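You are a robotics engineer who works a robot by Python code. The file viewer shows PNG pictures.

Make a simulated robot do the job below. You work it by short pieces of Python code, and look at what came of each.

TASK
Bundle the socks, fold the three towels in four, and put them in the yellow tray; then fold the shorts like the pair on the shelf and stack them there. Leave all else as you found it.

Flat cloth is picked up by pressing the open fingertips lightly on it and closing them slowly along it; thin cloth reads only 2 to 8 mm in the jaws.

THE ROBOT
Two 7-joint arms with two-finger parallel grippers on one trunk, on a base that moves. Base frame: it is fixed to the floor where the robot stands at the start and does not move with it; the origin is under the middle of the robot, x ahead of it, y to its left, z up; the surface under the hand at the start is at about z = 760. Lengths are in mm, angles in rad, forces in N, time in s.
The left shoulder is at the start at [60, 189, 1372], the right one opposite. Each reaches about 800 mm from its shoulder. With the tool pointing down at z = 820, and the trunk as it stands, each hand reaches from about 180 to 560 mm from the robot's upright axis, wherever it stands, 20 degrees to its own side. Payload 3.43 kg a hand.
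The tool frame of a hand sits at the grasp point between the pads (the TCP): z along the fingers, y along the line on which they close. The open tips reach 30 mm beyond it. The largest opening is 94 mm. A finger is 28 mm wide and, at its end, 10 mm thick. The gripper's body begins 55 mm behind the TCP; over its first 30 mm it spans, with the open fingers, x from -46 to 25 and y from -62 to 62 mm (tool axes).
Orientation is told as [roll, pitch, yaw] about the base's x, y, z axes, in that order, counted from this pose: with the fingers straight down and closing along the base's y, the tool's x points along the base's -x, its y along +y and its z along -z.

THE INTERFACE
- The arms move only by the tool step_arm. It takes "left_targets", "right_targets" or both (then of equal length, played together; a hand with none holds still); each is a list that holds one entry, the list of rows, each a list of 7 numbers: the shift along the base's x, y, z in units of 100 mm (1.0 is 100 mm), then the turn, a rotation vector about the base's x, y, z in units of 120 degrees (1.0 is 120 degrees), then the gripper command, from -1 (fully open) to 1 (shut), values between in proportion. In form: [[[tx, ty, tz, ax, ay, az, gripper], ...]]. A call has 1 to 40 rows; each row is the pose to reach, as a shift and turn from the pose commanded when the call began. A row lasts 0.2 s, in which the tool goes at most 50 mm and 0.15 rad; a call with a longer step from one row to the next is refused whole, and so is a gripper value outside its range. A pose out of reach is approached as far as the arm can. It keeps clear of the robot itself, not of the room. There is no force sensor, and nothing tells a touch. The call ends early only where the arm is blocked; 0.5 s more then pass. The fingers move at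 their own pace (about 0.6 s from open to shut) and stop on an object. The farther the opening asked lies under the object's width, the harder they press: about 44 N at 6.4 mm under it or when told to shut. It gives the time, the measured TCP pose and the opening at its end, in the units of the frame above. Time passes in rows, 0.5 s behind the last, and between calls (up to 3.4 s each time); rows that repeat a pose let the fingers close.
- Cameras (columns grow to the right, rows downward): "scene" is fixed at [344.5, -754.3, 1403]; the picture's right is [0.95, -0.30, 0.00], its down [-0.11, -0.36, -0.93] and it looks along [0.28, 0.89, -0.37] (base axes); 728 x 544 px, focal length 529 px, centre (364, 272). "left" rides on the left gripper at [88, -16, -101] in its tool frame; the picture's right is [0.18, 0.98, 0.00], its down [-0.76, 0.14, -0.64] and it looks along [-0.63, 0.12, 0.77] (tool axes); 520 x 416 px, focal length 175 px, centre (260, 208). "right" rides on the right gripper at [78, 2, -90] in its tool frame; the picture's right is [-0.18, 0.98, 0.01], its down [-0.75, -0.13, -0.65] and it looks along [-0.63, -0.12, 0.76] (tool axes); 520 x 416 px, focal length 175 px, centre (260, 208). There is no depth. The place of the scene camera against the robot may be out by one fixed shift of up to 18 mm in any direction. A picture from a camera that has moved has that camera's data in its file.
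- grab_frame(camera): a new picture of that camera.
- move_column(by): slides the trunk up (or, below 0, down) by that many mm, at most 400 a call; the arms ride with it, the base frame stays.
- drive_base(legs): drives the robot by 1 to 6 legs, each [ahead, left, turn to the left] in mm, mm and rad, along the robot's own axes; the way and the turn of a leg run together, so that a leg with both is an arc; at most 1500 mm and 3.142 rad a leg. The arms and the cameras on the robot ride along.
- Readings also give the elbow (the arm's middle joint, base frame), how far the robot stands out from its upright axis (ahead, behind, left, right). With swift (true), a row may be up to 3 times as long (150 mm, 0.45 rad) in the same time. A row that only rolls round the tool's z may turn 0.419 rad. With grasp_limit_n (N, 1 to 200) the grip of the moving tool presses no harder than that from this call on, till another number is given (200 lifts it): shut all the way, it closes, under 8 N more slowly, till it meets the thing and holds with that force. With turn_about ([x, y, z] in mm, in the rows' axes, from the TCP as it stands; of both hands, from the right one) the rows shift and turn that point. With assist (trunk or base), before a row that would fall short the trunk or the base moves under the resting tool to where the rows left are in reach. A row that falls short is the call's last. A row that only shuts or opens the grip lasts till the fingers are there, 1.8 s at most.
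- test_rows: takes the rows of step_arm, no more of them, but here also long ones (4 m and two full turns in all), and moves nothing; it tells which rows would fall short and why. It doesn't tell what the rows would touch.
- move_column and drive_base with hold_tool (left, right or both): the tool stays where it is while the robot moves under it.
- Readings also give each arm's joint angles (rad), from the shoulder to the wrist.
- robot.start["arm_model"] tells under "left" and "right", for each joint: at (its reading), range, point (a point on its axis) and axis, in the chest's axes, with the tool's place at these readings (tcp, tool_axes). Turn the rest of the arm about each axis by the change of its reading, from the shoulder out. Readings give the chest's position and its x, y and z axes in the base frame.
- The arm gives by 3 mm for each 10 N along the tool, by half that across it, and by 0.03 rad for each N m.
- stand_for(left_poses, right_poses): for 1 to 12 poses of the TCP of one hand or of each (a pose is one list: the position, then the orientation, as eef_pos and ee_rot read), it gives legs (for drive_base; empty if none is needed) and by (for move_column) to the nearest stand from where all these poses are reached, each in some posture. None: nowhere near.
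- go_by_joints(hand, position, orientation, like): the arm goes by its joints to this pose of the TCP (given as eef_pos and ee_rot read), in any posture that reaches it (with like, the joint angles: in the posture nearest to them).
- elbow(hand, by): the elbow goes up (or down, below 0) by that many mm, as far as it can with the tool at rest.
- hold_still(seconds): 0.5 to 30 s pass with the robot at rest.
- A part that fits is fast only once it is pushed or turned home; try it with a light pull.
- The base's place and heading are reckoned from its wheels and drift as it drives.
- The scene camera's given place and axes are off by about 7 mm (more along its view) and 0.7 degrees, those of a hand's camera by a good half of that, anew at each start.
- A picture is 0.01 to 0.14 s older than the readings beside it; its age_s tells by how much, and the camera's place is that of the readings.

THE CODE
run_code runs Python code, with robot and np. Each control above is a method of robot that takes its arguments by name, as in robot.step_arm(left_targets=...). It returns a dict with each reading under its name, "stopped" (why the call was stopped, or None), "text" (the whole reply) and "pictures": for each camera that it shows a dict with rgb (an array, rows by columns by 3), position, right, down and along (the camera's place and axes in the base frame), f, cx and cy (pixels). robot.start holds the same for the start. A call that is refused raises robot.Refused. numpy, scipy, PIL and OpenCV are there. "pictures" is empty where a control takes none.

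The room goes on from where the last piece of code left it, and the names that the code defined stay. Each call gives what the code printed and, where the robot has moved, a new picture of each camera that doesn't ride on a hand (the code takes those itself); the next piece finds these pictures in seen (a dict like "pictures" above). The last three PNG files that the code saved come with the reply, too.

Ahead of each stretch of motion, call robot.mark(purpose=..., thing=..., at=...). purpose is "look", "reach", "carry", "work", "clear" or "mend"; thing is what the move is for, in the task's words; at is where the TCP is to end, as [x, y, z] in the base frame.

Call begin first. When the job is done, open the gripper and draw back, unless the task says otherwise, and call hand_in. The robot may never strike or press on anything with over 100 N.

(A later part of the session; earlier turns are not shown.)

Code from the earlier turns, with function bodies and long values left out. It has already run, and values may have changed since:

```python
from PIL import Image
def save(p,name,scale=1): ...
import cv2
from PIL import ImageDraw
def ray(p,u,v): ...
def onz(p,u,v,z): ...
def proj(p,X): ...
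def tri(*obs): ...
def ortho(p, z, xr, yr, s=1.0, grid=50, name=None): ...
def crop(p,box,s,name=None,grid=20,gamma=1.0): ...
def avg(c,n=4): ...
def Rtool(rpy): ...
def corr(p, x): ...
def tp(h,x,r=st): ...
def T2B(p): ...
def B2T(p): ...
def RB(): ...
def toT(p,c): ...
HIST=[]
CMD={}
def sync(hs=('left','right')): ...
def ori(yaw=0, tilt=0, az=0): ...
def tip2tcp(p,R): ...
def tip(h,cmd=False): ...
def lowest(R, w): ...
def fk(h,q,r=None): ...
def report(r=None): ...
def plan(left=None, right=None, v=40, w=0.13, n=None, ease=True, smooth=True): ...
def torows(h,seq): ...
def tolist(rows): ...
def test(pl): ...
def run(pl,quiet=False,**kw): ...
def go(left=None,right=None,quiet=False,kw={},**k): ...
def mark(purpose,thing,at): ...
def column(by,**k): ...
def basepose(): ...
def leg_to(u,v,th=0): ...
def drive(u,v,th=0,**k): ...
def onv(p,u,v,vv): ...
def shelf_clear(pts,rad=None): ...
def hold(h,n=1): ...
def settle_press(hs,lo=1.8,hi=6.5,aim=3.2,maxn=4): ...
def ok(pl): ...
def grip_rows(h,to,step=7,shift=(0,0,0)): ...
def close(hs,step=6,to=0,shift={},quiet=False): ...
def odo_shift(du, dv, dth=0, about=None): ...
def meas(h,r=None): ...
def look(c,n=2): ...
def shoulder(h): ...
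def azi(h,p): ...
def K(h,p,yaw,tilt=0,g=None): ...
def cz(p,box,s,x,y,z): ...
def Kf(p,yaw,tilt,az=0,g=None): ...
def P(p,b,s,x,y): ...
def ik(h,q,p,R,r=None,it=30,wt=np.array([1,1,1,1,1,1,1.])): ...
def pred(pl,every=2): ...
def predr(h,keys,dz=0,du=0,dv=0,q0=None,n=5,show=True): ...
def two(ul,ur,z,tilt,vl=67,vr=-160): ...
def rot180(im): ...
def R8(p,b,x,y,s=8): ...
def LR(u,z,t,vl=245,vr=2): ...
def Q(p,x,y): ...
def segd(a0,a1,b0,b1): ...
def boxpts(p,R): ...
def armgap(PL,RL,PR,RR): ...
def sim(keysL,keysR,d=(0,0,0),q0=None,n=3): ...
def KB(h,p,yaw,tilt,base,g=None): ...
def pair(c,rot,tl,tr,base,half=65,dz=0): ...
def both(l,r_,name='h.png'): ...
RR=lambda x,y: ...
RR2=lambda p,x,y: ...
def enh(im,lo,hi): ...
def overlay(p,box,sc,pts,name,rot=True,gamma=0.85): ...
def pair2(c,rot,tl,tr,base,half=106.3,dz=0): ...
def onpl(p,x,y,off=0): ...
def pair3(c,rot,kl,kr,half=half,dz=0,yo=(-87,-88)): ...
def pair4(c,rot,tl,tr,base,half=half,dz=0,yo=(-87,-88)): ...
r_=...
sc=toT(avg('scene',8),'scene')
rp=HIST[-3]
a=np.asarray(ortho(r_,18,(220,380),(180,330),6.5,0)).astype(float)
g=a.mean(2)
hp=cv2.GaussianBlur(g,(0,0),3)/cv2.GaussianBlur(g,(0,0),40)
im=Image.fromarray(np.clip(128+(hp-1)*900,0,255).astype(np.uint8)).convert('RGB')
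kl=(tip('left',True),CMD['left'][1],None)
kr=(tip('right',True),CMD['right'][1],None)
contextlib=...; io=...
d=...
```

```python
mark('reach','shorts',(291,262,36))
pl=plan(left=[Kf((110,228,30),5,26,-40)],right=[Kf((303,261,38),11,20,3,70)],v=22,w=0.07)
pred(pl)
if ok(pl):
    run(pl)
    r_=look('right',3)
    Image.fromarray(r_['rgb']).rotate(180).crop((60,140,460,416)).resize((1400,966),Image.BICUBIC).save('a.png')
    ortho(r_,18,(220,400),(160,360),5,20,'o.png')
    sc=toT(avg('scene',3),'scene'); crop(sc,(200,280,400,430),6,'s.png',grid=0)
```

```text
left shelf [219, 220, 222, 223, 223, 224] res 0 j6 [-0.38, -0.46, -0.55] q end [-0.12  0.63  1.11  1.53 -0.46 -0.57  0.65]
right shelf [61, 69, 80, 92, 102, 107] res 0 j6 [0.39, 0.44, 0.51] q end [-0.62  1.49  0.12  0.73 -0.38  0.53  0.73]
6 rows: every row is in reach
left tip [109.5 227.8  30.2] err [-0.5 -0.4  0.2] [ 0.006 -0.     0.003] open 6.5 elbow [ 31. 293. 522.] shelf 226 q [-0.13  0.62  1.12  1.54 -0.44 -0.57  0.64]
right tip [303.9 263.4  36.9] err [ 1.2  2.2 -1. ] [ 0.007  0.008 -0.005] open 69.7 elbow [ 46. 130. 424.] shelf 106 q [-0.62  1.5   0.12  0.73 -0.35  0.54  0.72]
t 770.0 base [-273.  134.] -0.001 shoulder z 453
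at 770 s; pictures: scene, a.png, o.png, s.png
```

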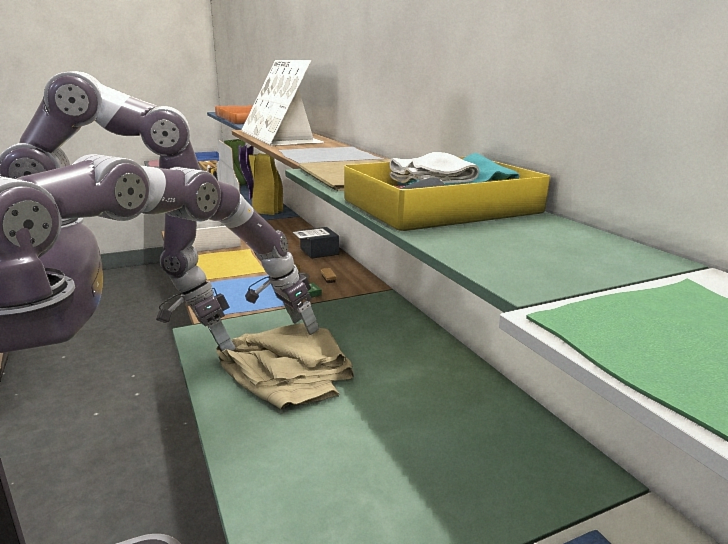

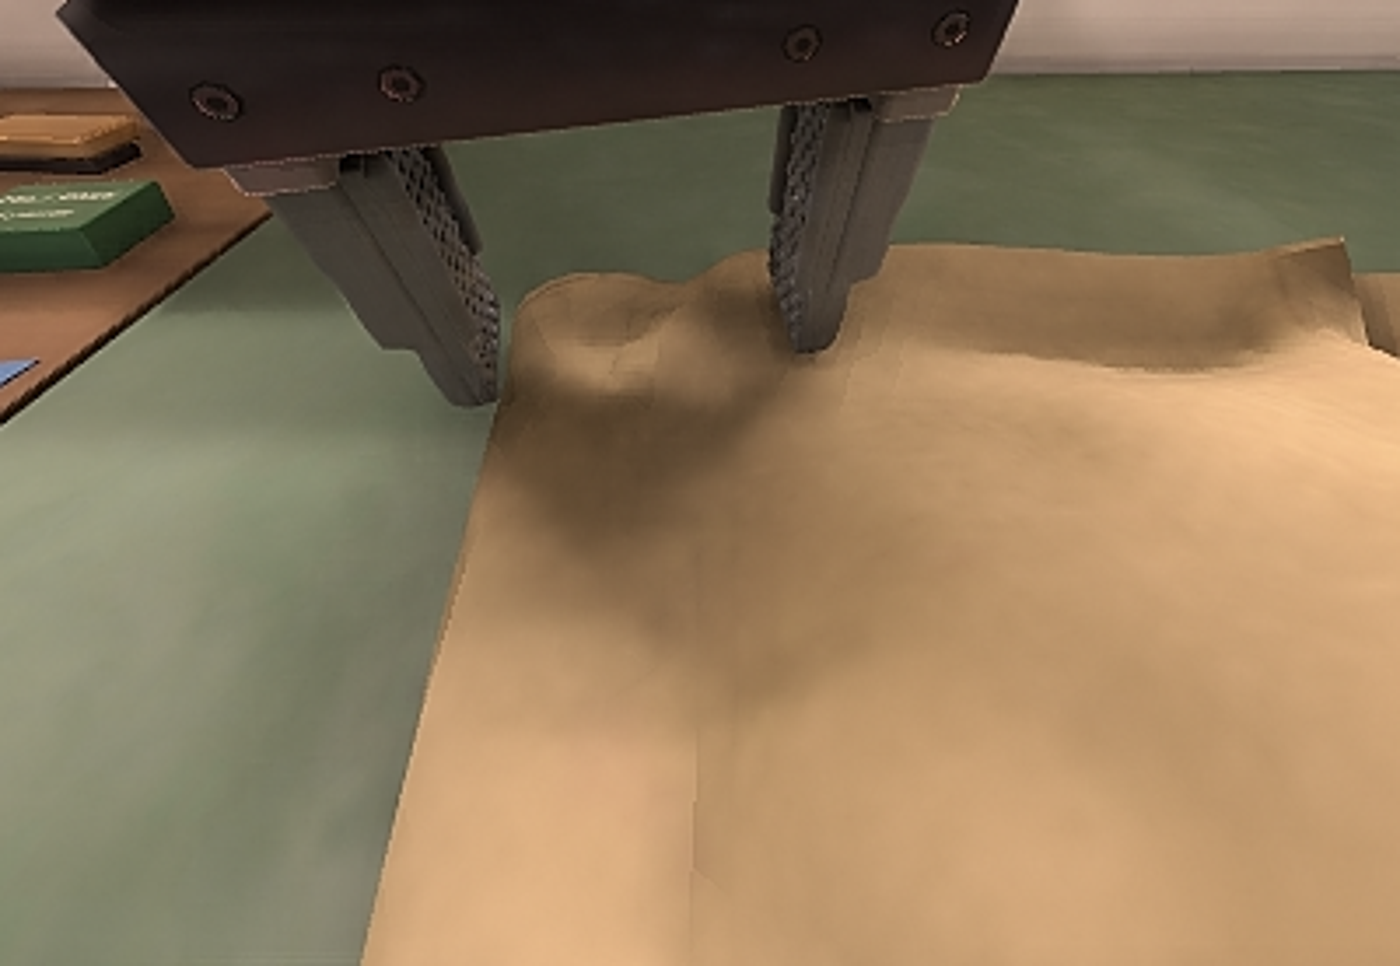

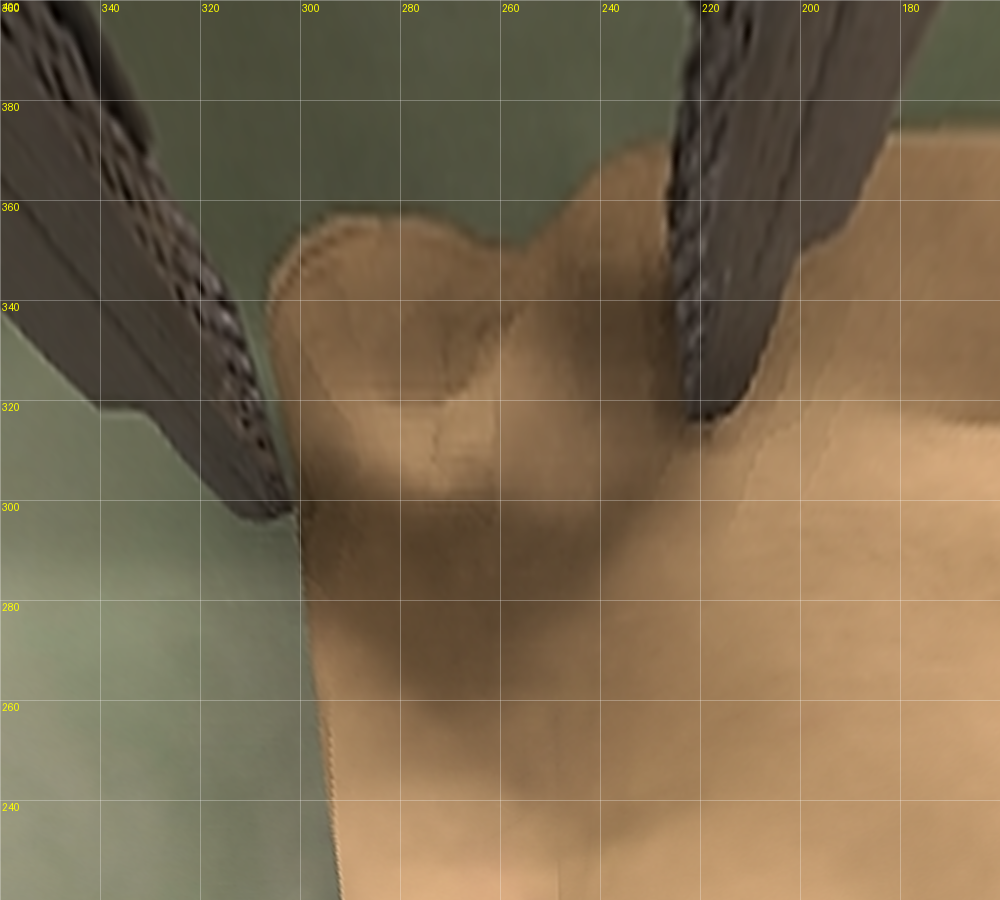

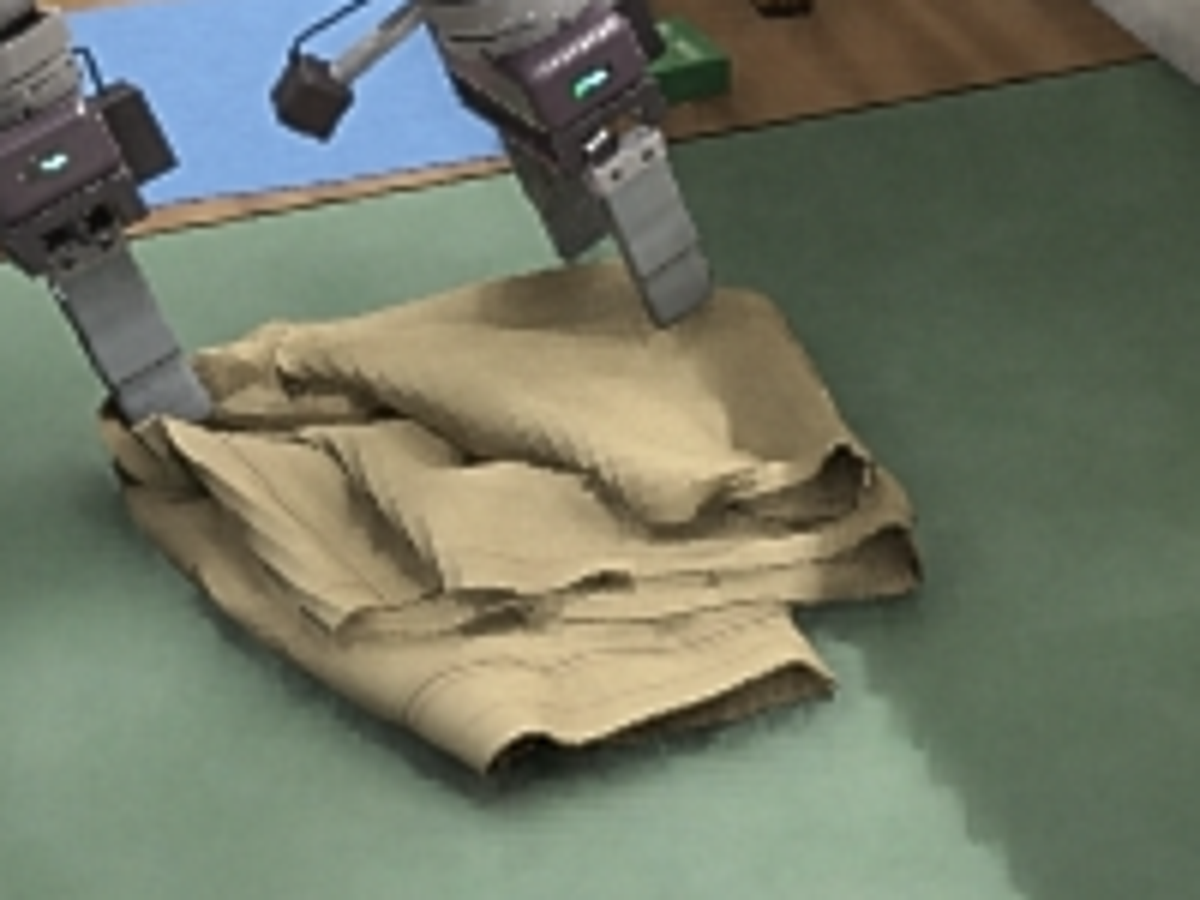

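```python
pl=plan(right=[Kf((301,252,32),11,20,3,78),Kf((300,251,10),11,20,3,78)],v=14,w=0.07)
pred(pl)
if ok(pl):
    run(pl)
    r_=look('right',3)
    Image.fromarray(r_['rgb']).rotate(180).crop((60,140,460,416)).resize((1400,966),Image.BICUBIC).save('a.png')
    sc=toT(avg('scene',3),'scene'); crop(sc,(200,280,400,430),6,'s.png',grid=0)
```

```text
right shelf [108, 114, 121, 125] res 0 j6 [0.51, 0.49] q end [-0.61  1.56  0.13  0.7  -0.39  0.5   0.74]
4 rows: every row is in reach
left tip [109.1 227.5  30.5] err [-0.9 -0.7  0.5] [ 0.006 -0.     0.003] open 6.5 elbow [ 30. 292. 521.] shelf 227 q [-0.13  0.62  1.12  1.54 -0.44 -0.57  0.64]
right tip [300.6 253.9  12.7] err [0.8 2.7 2.8] [0.004 0.006 0.005] open 77.7 elbow [ 45. 126. 405.] shelf 123 q [-0.61  1.56  0.12  0.69 -0.37  0.51  0.72]
t 771.2 base [-273.  134.] -0.001 shoulder z 453
at 771 s; pictures: scene, a.png, s.png
```

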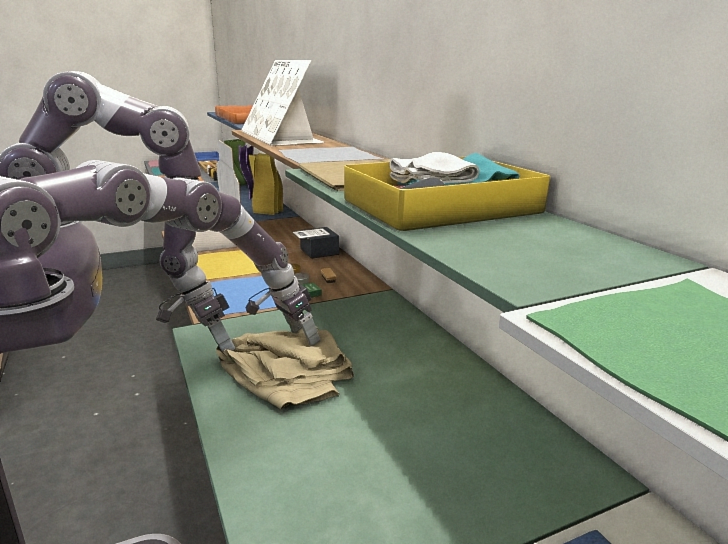

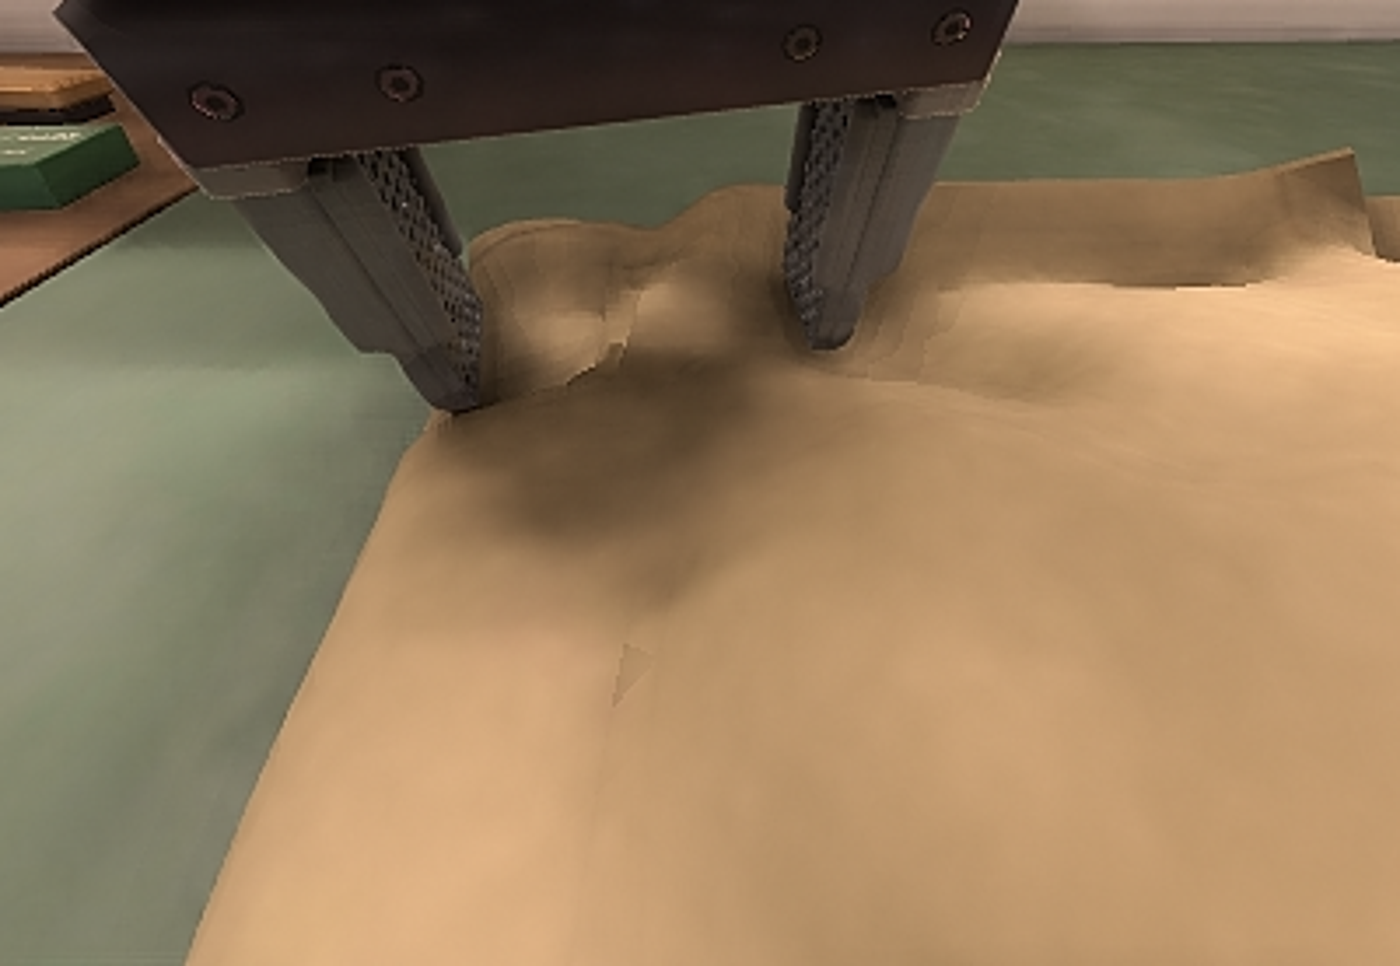

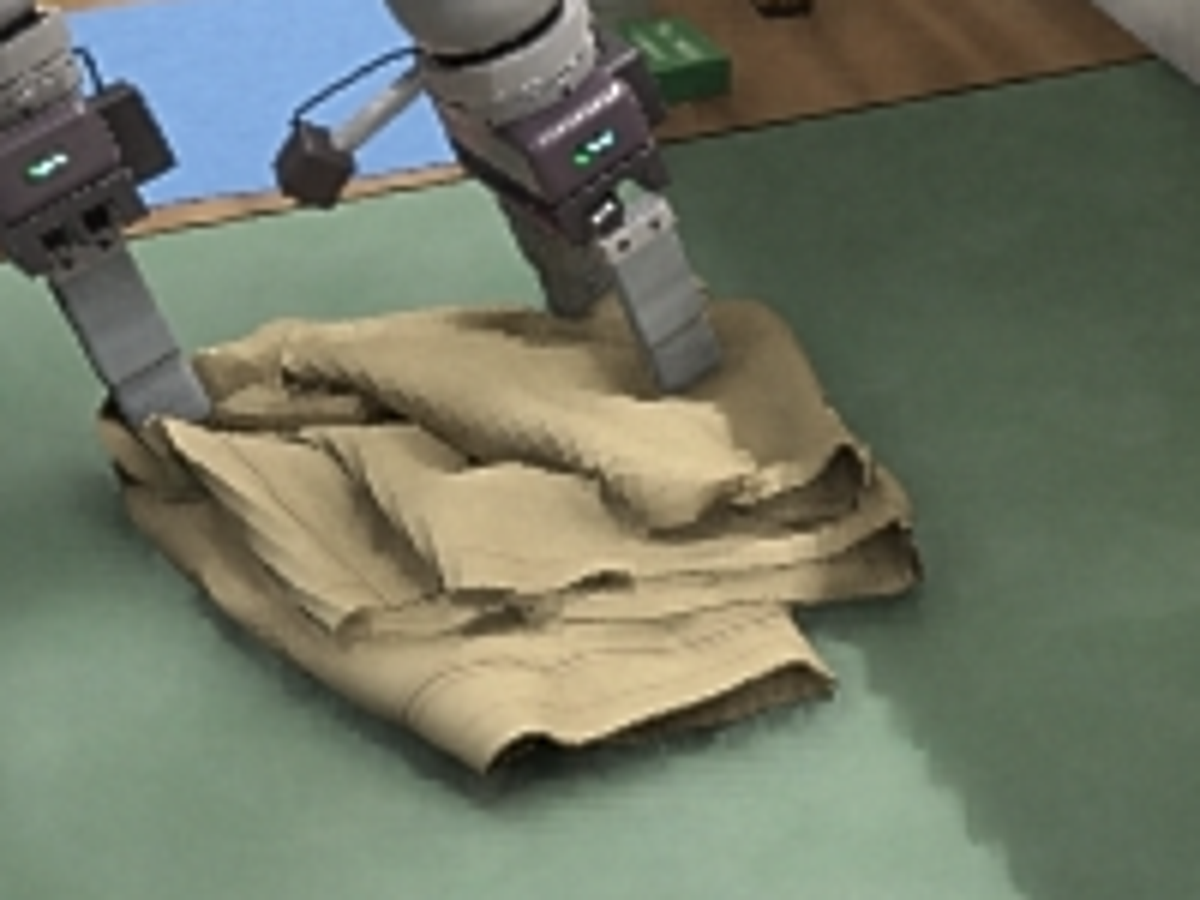

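```python
close(['right'],step=6,shift={'right':(1,-5,-1.5)})
r_=look('right',3)
Image.fromarray(r_['rgb']).rotate(180).crop((60,140,460,416)).resize((1400,966),Image.BICUBIC).save('a.png')
sc=toT(avg('scene',3),'scene'); crop(sc,(200,280,400,430),6,'s.png',grid=0)
```

```text
left tip [109.1 227.6  30.6] err [-0.9 -0.6  0.6] [ 0.006 -0.     0.003] open 6.5 elbow [ 29. 292. 522.] shelf 227 q [-0.13  0.62  1.11  1.54 -0.45 -0.56  0.64]
right tip [302.6 249.9  14.2] err [1.7 3.6 5.7] [0.009 0.005 0.005] open 10.4 elbow [ 46. 122. 408.] shelf 120 q [-0.6   1.54  0.13  0.7  -0.36  0.5   0.7 ]
t 774.9 base [-273.  134.] 0.001 shoulder z 453
at 775 s; pictures: scene, a.png, s.png
```

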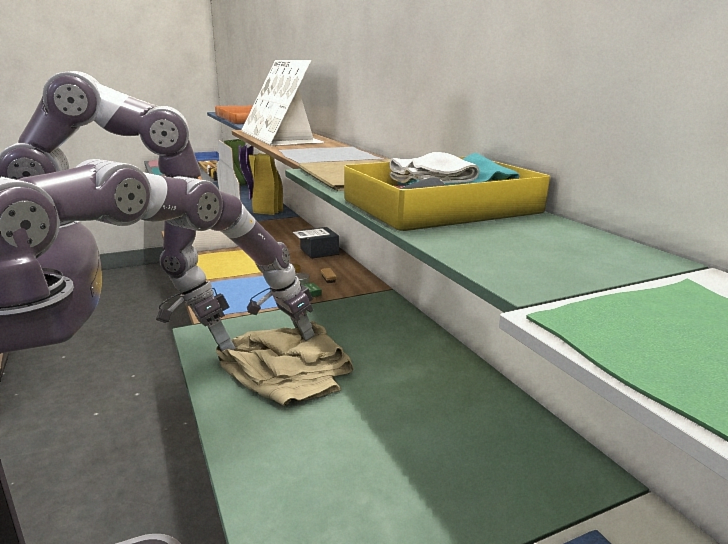

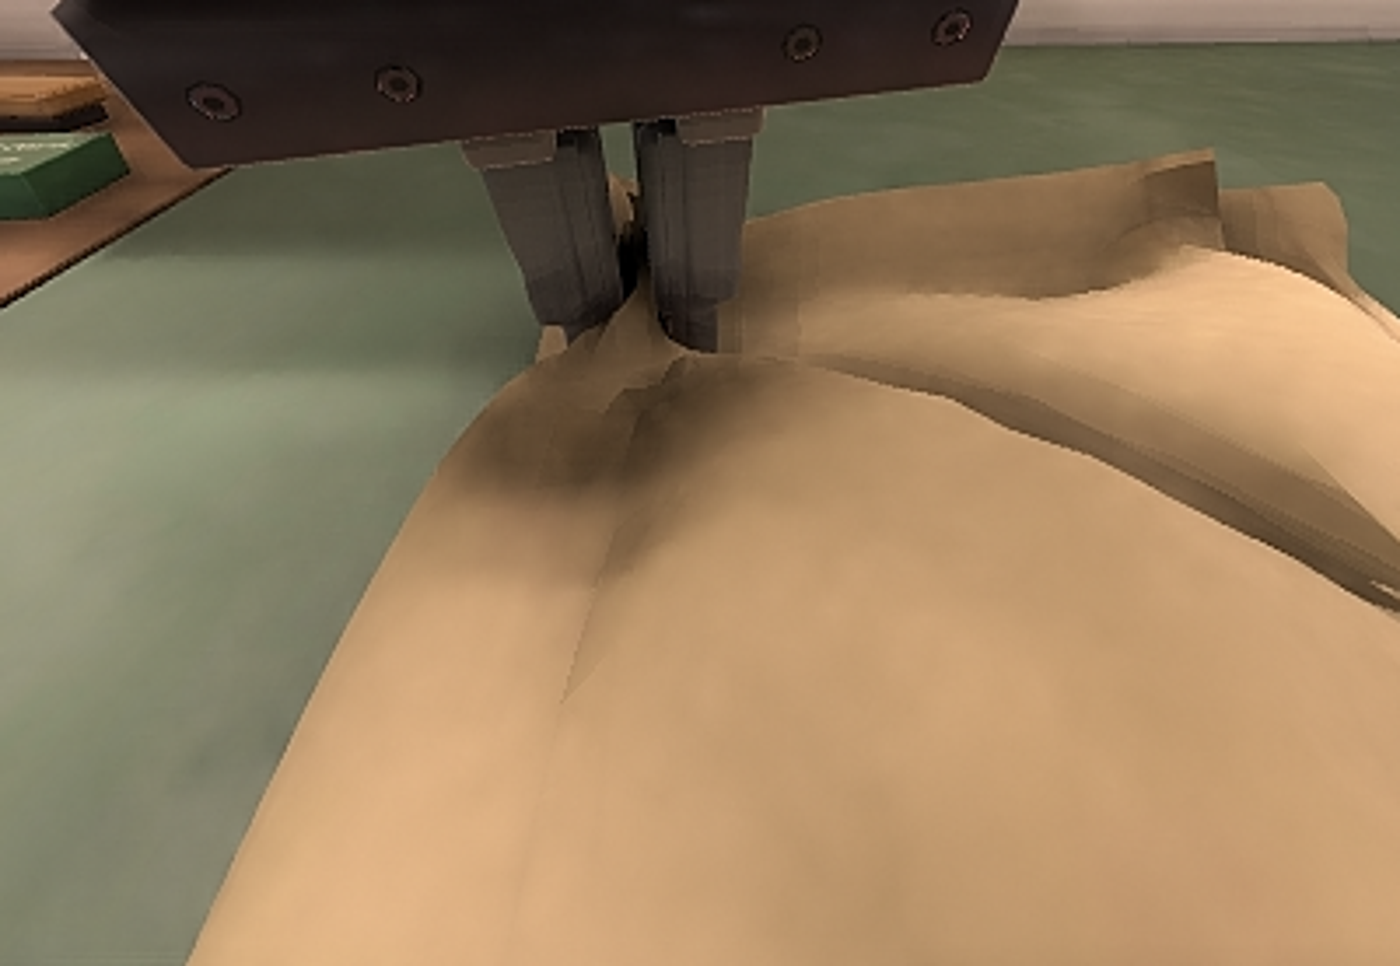

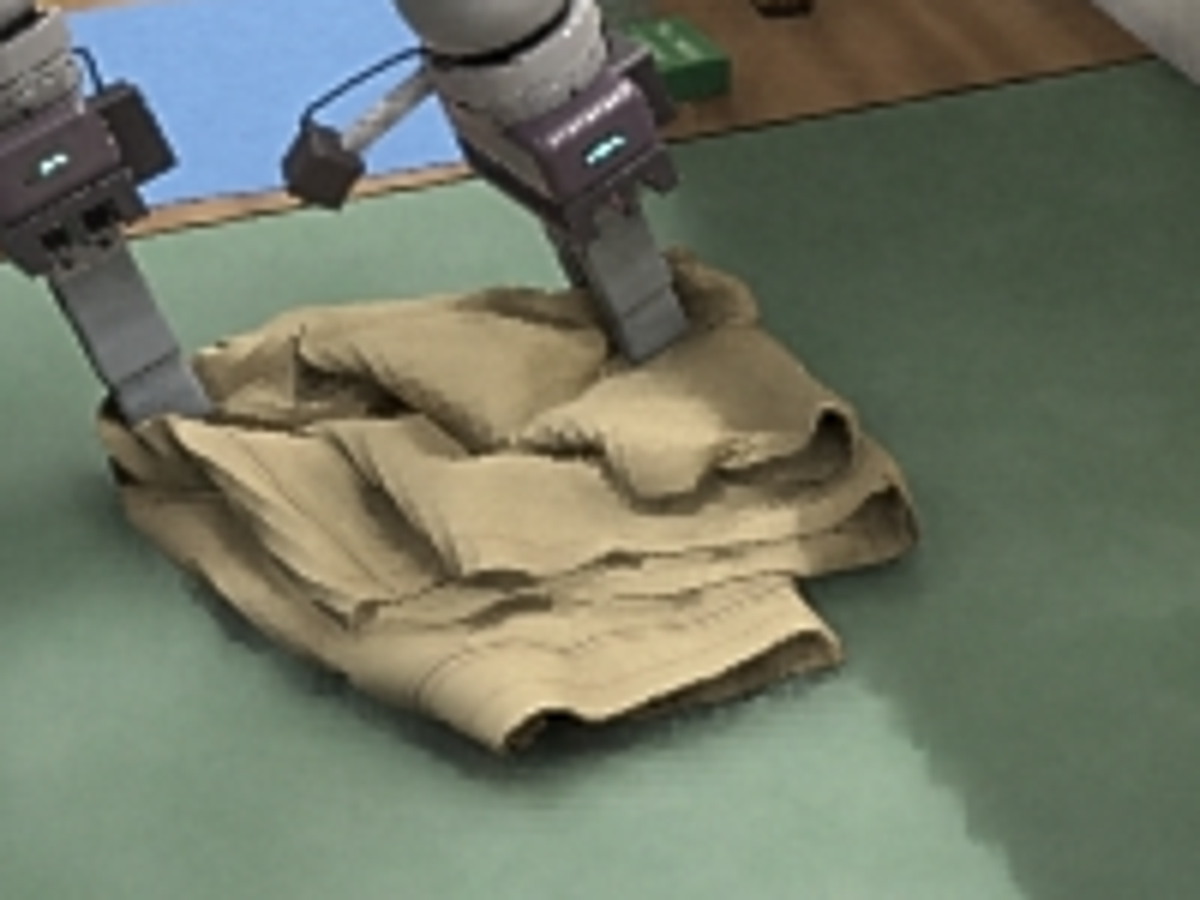

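```python
half=98.0; YO=(-90,-85); base=(-273,134)
A=[pair3((196,229,90),91,(26,-38),(21,10),half,dz=-5,yo=YO),
   pair3((182,215,160),83,(28,-32),(26,20),half,yo=YO),
   pair3((172,200,215),74,(30,-27),(30,22),half,yo=YO)]
q=sim([a[0] for a in A],[a[1] for a in A],n=4)
pl=plan(left=[a[0] for a in A],right=[a[1] for a in A],v=24,w=0.07); pred(pl); test(pl)
print('--- after column +200')
for tl,tr in [((34,40,45),(34,40,45)),((30,35,42),(30,35,42))]:
    C=[pair4((165,185,420),50,tl[0],tr[0],base,half,yo=YO),pair4((170,160,490),22,tl[1],tr[1],base,half,yo=YO),pair4((175,140,560),0,tl[2],tr[2],base,half,yo=YO),pair4((200,134,660),0,55,55,base,half,yo=YO)]
    q2=sim([a[0] for a in C],[a[1] for a in C],d=(0,0,200),q0=q,n=4)
```

```text
[ 98. 227.  92.] [294. 231.  88.] res 0 gap 50 32 shelf 88 qL [-0.1  1.7 -0.5 -0.5  0.6] qR [-0.6  1.  -0.4  0.4  0.8]
[ 85. 227. 160.] [279. 203. 160.] res 0 gap 70 33 shelf 81 qL [-0.2  2.  -0.4 -0.5  0.4] qR [-0.5  1.3 -0.5  0.2  1. ]
[ 78. 227. 215.] [266. 173. 215.] res 0 gap 91 40 shelf 80 qL [-0.2  2.1 -0.3 -0.4  0.3] qR [-0.5  1.4 -0.6  0.1  1.2]
left shelf [228, 235, 243, 252, 260, 260, 262, 264, 267, 270, 272] res 0 j6 [-0.56, -0.54, -0.52, -0.49, -0.43, -0.38] q end [-0.22 -0.16  1.02  2.14 -0.33 -0.38  0.29]
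right shelf [119, 109, 99, 89, 86, 84, 82, 80, 81, 84, 87] res 0 j6 [0.47, 0.39, 0.3, 0.18, 0.1, 0.07] q end [-0.46  0.49  0.66  1.41 -0.56  0.07  1.21]
11 rows: every row is in reach
--- after column +200
[ 90. 248. 420.] [240. 122. 420.] res 0 gap 98 45 shelf 174 qL [-0.2  2.1  0.  -0.4 -0.5] qR [-0.4  1.2 -0.5  0.   1.5]
[133. 251. 490.] [207.  69. 490.] res 68 gap 96 55 shelf 210 qL [-0.2  2.2 -0.  -0.3 -1. ] qR [-0.3  1.5 -0.4  0.   1.7]
[175. 238. 560.] [175.  42. 560.] res 5 gap 96 68 shelf 284 qL [-0.2  2.1 -0.  -0.2 -1.4] qR [-0.2  2.1  0.  -0.2  1.7]
[200. 232. 660.] [200.  36. 660.] res 0 gap 101 84 shelf 356 qL [-0.2  2.2 -0.  -0.1 -1.4] qR [-0.2  2.2  0.  -0.1  1.7]
[ 90. 248. 420.] [240. 122. 420.] res 0 gap 95 44 shelf 174 qL [-0.2  2.1  0.  -0.3 -0.5] qR [-0.4  1.5 -0.4  0.   1.4]
[133. 251. 490.] [207.  69. 490.] res 0 gap 90 55 shelf 209 qL [-0.2  2.1 -0.  -0.2 -1. ] qR [-0.3  1.6 -0.2  0.   1.6]
[175. 238. 560.] [175.  42. 560.] res 0 gap 92 67 shelf 286 qL [-0.2  2.1 -0.  -0.1 -1.4] qR [-0.2  2.   0.  -0.1  1.7]
[200. 232. 660.] [200.  36. 660.] res 0 gap 99 83 shelf 357 qL [-0.2  2.2 -0.  -0.1 -1.4] qR [-0.2  2.2  0.  -0.1  1.7]
at 775 s; pictures: scene
```

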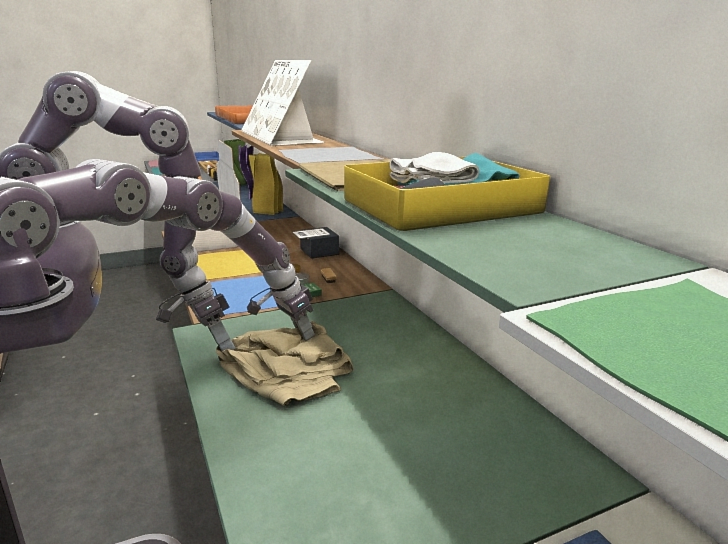

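```python
A=[pair3((196,229,90),91,(26,-38),(21,12),half,dz=-5,yo=YO),
   pair3((182,215,160),81,(26,-32),(24,22),half,yo=YO),
   pair3((165,198,215),68,(26,-24),(25,24),half,yo=YO)]
pl=plan(left=[a[0] for a in A],right=[a[1] for a in A],v=22,w=0.07); pred(pl)
if ok(pl):
    mark('carry','shorts',(165,198,242))
    run(pl)
    l=look('left',3); r_=look('right',3); both(l,r_)
    sc=toT(avg('scene',3),'scene'); crop(sc,(170,210,400,430),5,'s.png',grid=0)
```

```text
left shelf [228, 233, 241, 249, 257, 258, 257, 257, 258, 260, 263, 266, 268] res 0 j6 [-0.56, -0.55, -0.52, -0.47, -0.4, -0.31, -0.26] q end [-0.24 -0.19  1.02  2.11 -0.32 -0.26  0.18]
right shelf [120, 111, 101, 92, 85, 81, 78, 76, 74, 74, 77, 81, 84] res 0 j6 [0.47, 0.4, 0.32, 0.24, 0.17, 0.14, 0.13] q end [-0.44  0.6   0.41  1.57 -0.06  0.13  0.79]
13 rows: every row is in reach
left tip [ 73.6 234.2 215.3] err [-0.5 -0.5  0.3] [ 0.001  0.001 -0.003] open 6.5 elbow [-97. 295. 695.] shelf 270 q [-0.24 -0.14  0.97  2.15 -0.28 -0.3   0.13]
right tip [257.2 163.2 213.5] err [ 1.4  1.5 -1.5] [0.013 0.003 0.004] open 8.8 elbow [  8.  47. 639.] shelf 84 q [-0.44  0.58  0.47  1.54  0.04  0.12  0.7 ]
t 778.0 base [-273.  134.] 0.001 shoulder z 456
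at 779 s; pictures: scene, h.png, s.png
```

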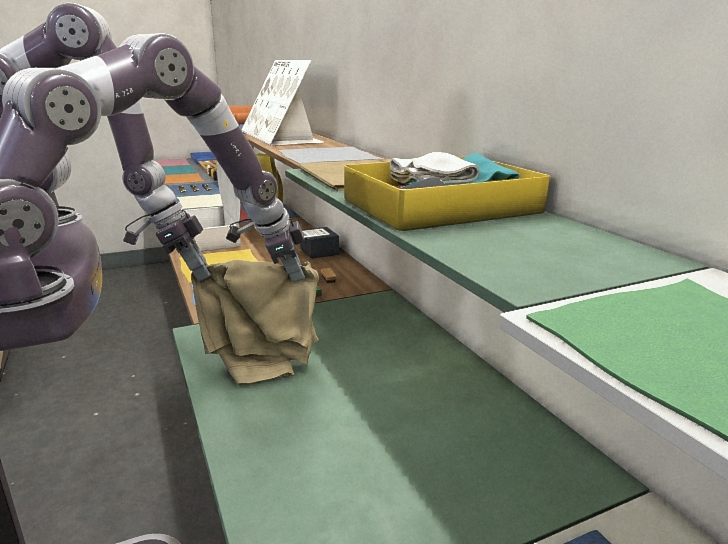

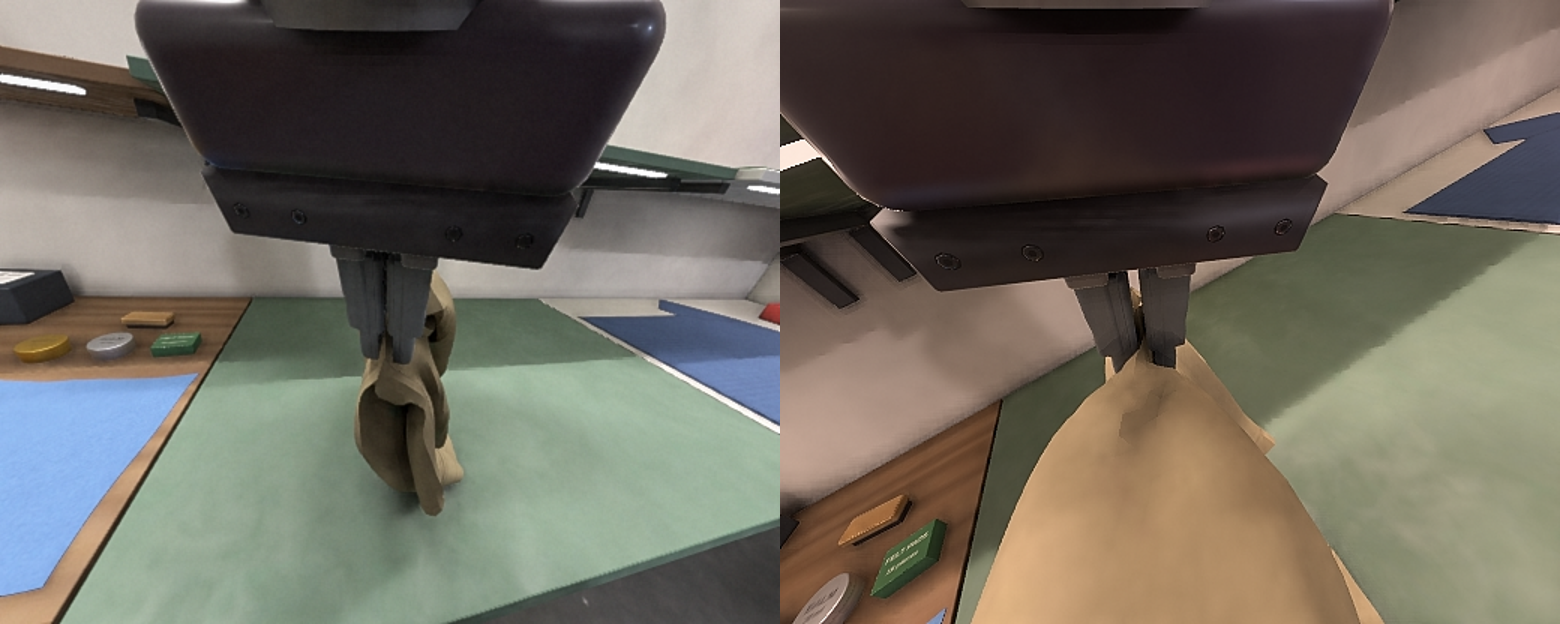

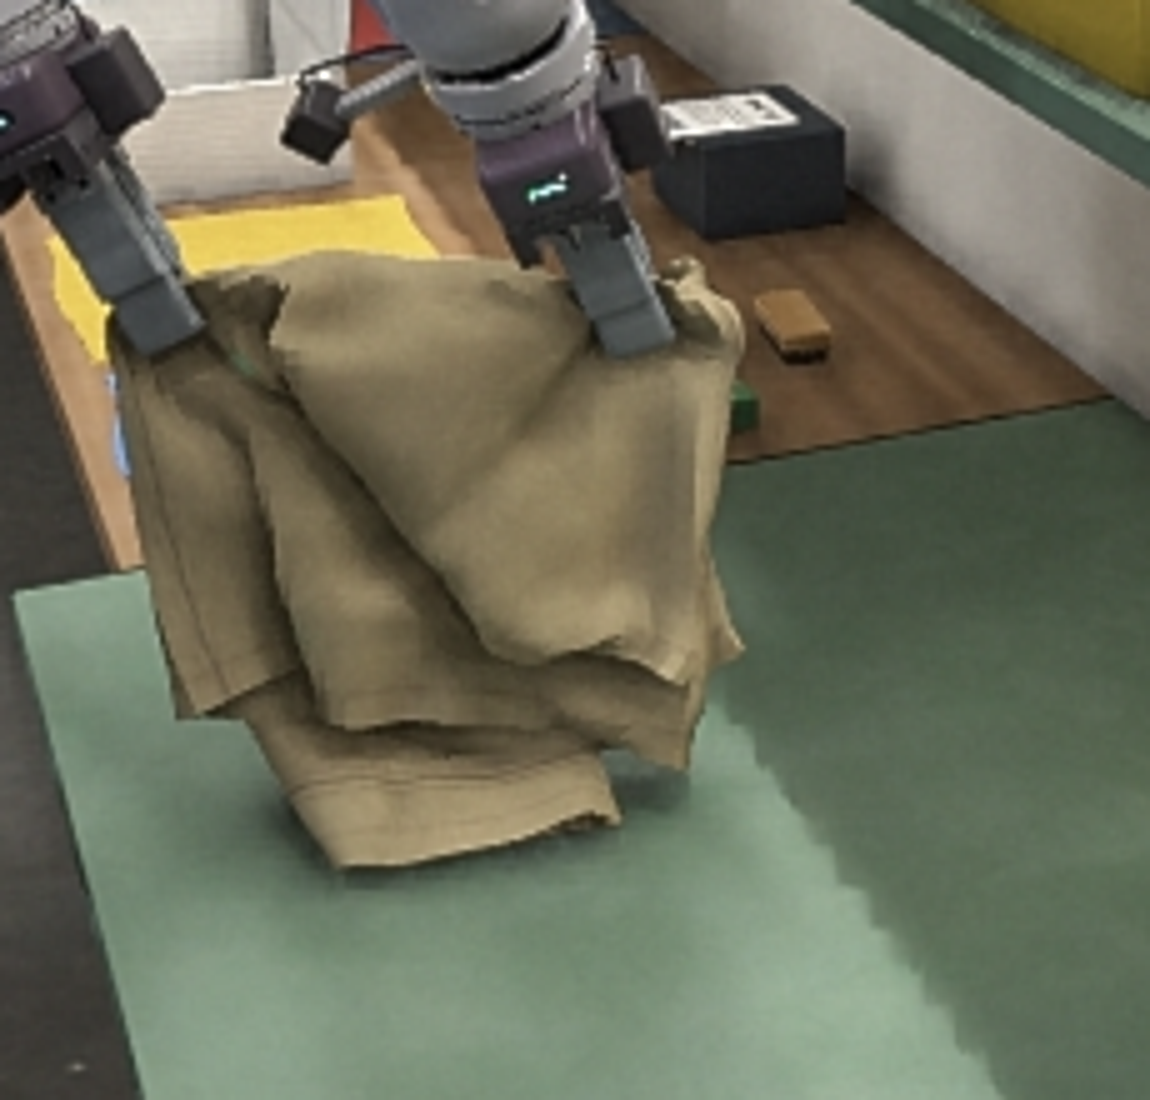

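```python
mark('carry','shorts',(165,198,442))
column(200)
l=look('left',3); r_=look('right',3); both(l,r_)
sc=toT(avg('scene',4),'scene'); crop(sc,(150,110,380,330),5,'s.png',grid=0)
```

```text
left tip [ 74.  234.6 414.3] err [0. 0. 0.] [0. 0. 0.] open 6.5 elbow [-93. 295. 895.] shelf 317 q [-0.24 -0.12  0.92  2.19 -0.27 -0.31  0.13]
right tip [257.1 163.7 412.7] err [0. 0. 0.] [0. 0. 0.] open 8.8 elbow [ 11.  48. 840.] shelf 171 q [-0.44  0.61  0.39  1.6   0.04  0.11  0.7 ]
t 781.7 base [-273.  134.] -0.001 shoulder z 652
at 784 s; pictures: scene, h.png, s.png
```

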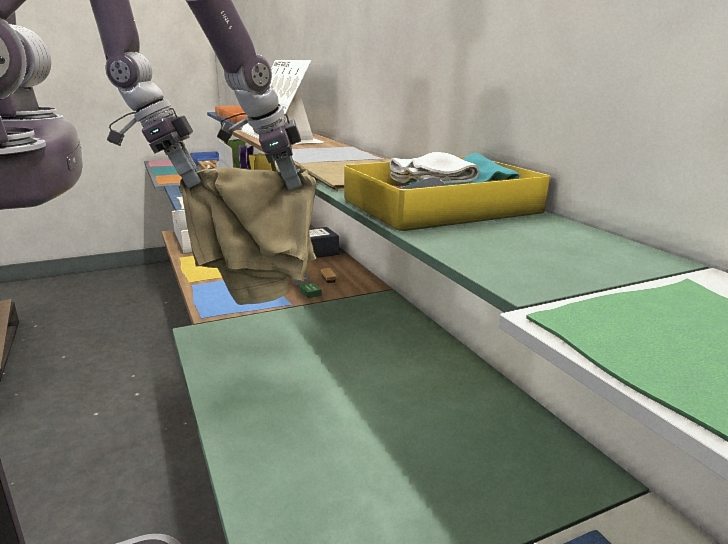

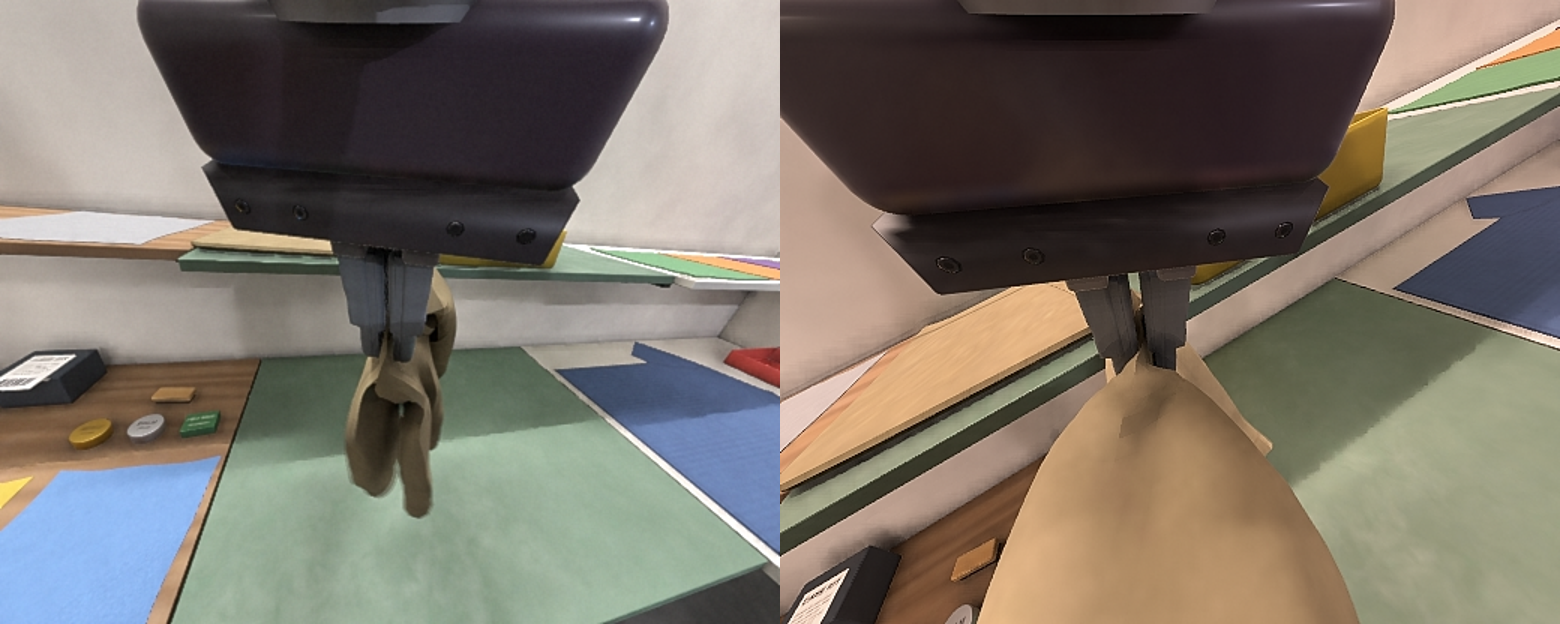

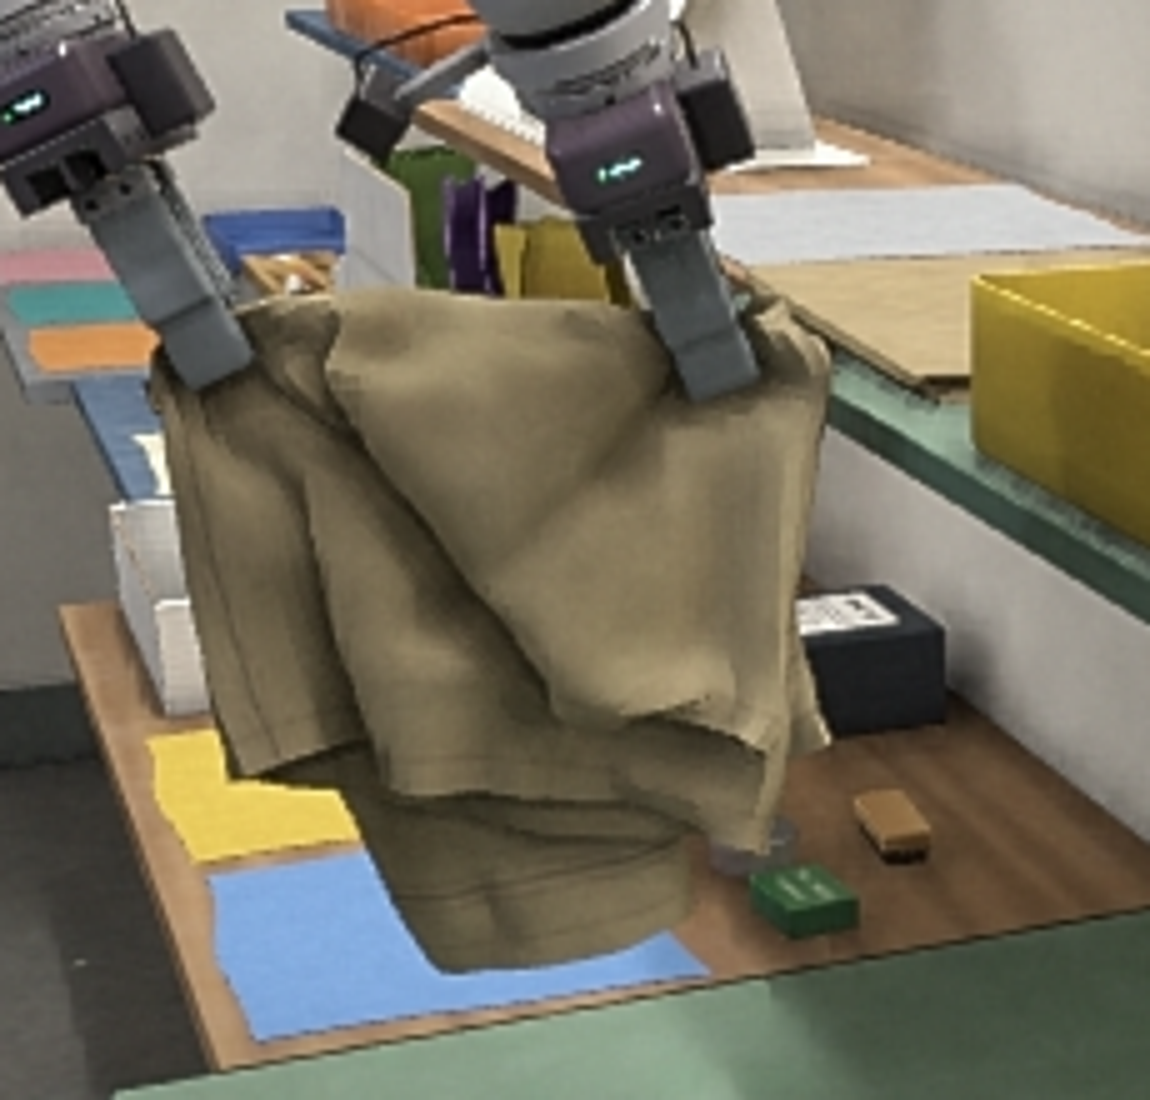

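```python
half=104.0
A=[pair4((160,186,425),58,28,27,base,half,yo=YO)]
pl=plan(left=[a[0] for a in A],right=[a[1] for a in A],v=10,w=0.05); pred(pl)
if ok(pl):
    run(pl)
    print(np.linalg.norm(tip('left')-tip('right')))
    l=look('left',3); r_=look('right',3); both(l,r_)
    sc=toT(avg('scene',4),'scene'); crop(sc,(150,110,380,330),5,'s.png',grid=0)
```

```text
left shelf [316, 318, 321, 324, 327, 328] res 0 j6 [-0.3, -0.29, -0.3] q end [-0.28 -0.23  0.99  2.19  0.01 -0.3  -0.28]
right shelf [171, 174, 178, 182, 185, 186] res 0 j6 [0.11, 0.07, 0.03] q end [-0.38  0.53  0.41  1.71 -0.01  0.03  0.86]
6 rows: every row is in reach
left tip [ 72.7 240.4 426. ] err [ 0.7 -0.8  0.9] [ 0.002 -0.007 -0.001] open 6.2 elbow [-93. 287. 906.] shelf 331 q [-0.29 -0.06  0.82  2.3   0.02 -0.41 -0.3 ]
right tip [247.4 130.8 425.7] err [-0.8 -0.1  0.8] [-0.001  0.002 -0.   ] open 8.8 elbow [ -5.  29. 856.] shelf 190 q [-0.39  0.46  0.53  1.64 -0.1   0.04  0.96]
t 785.5 base [-273.  134.] 0.001 shoulder z 655
206.18195765006578
at 786 s; pictures: scene, h.png, s.png
```

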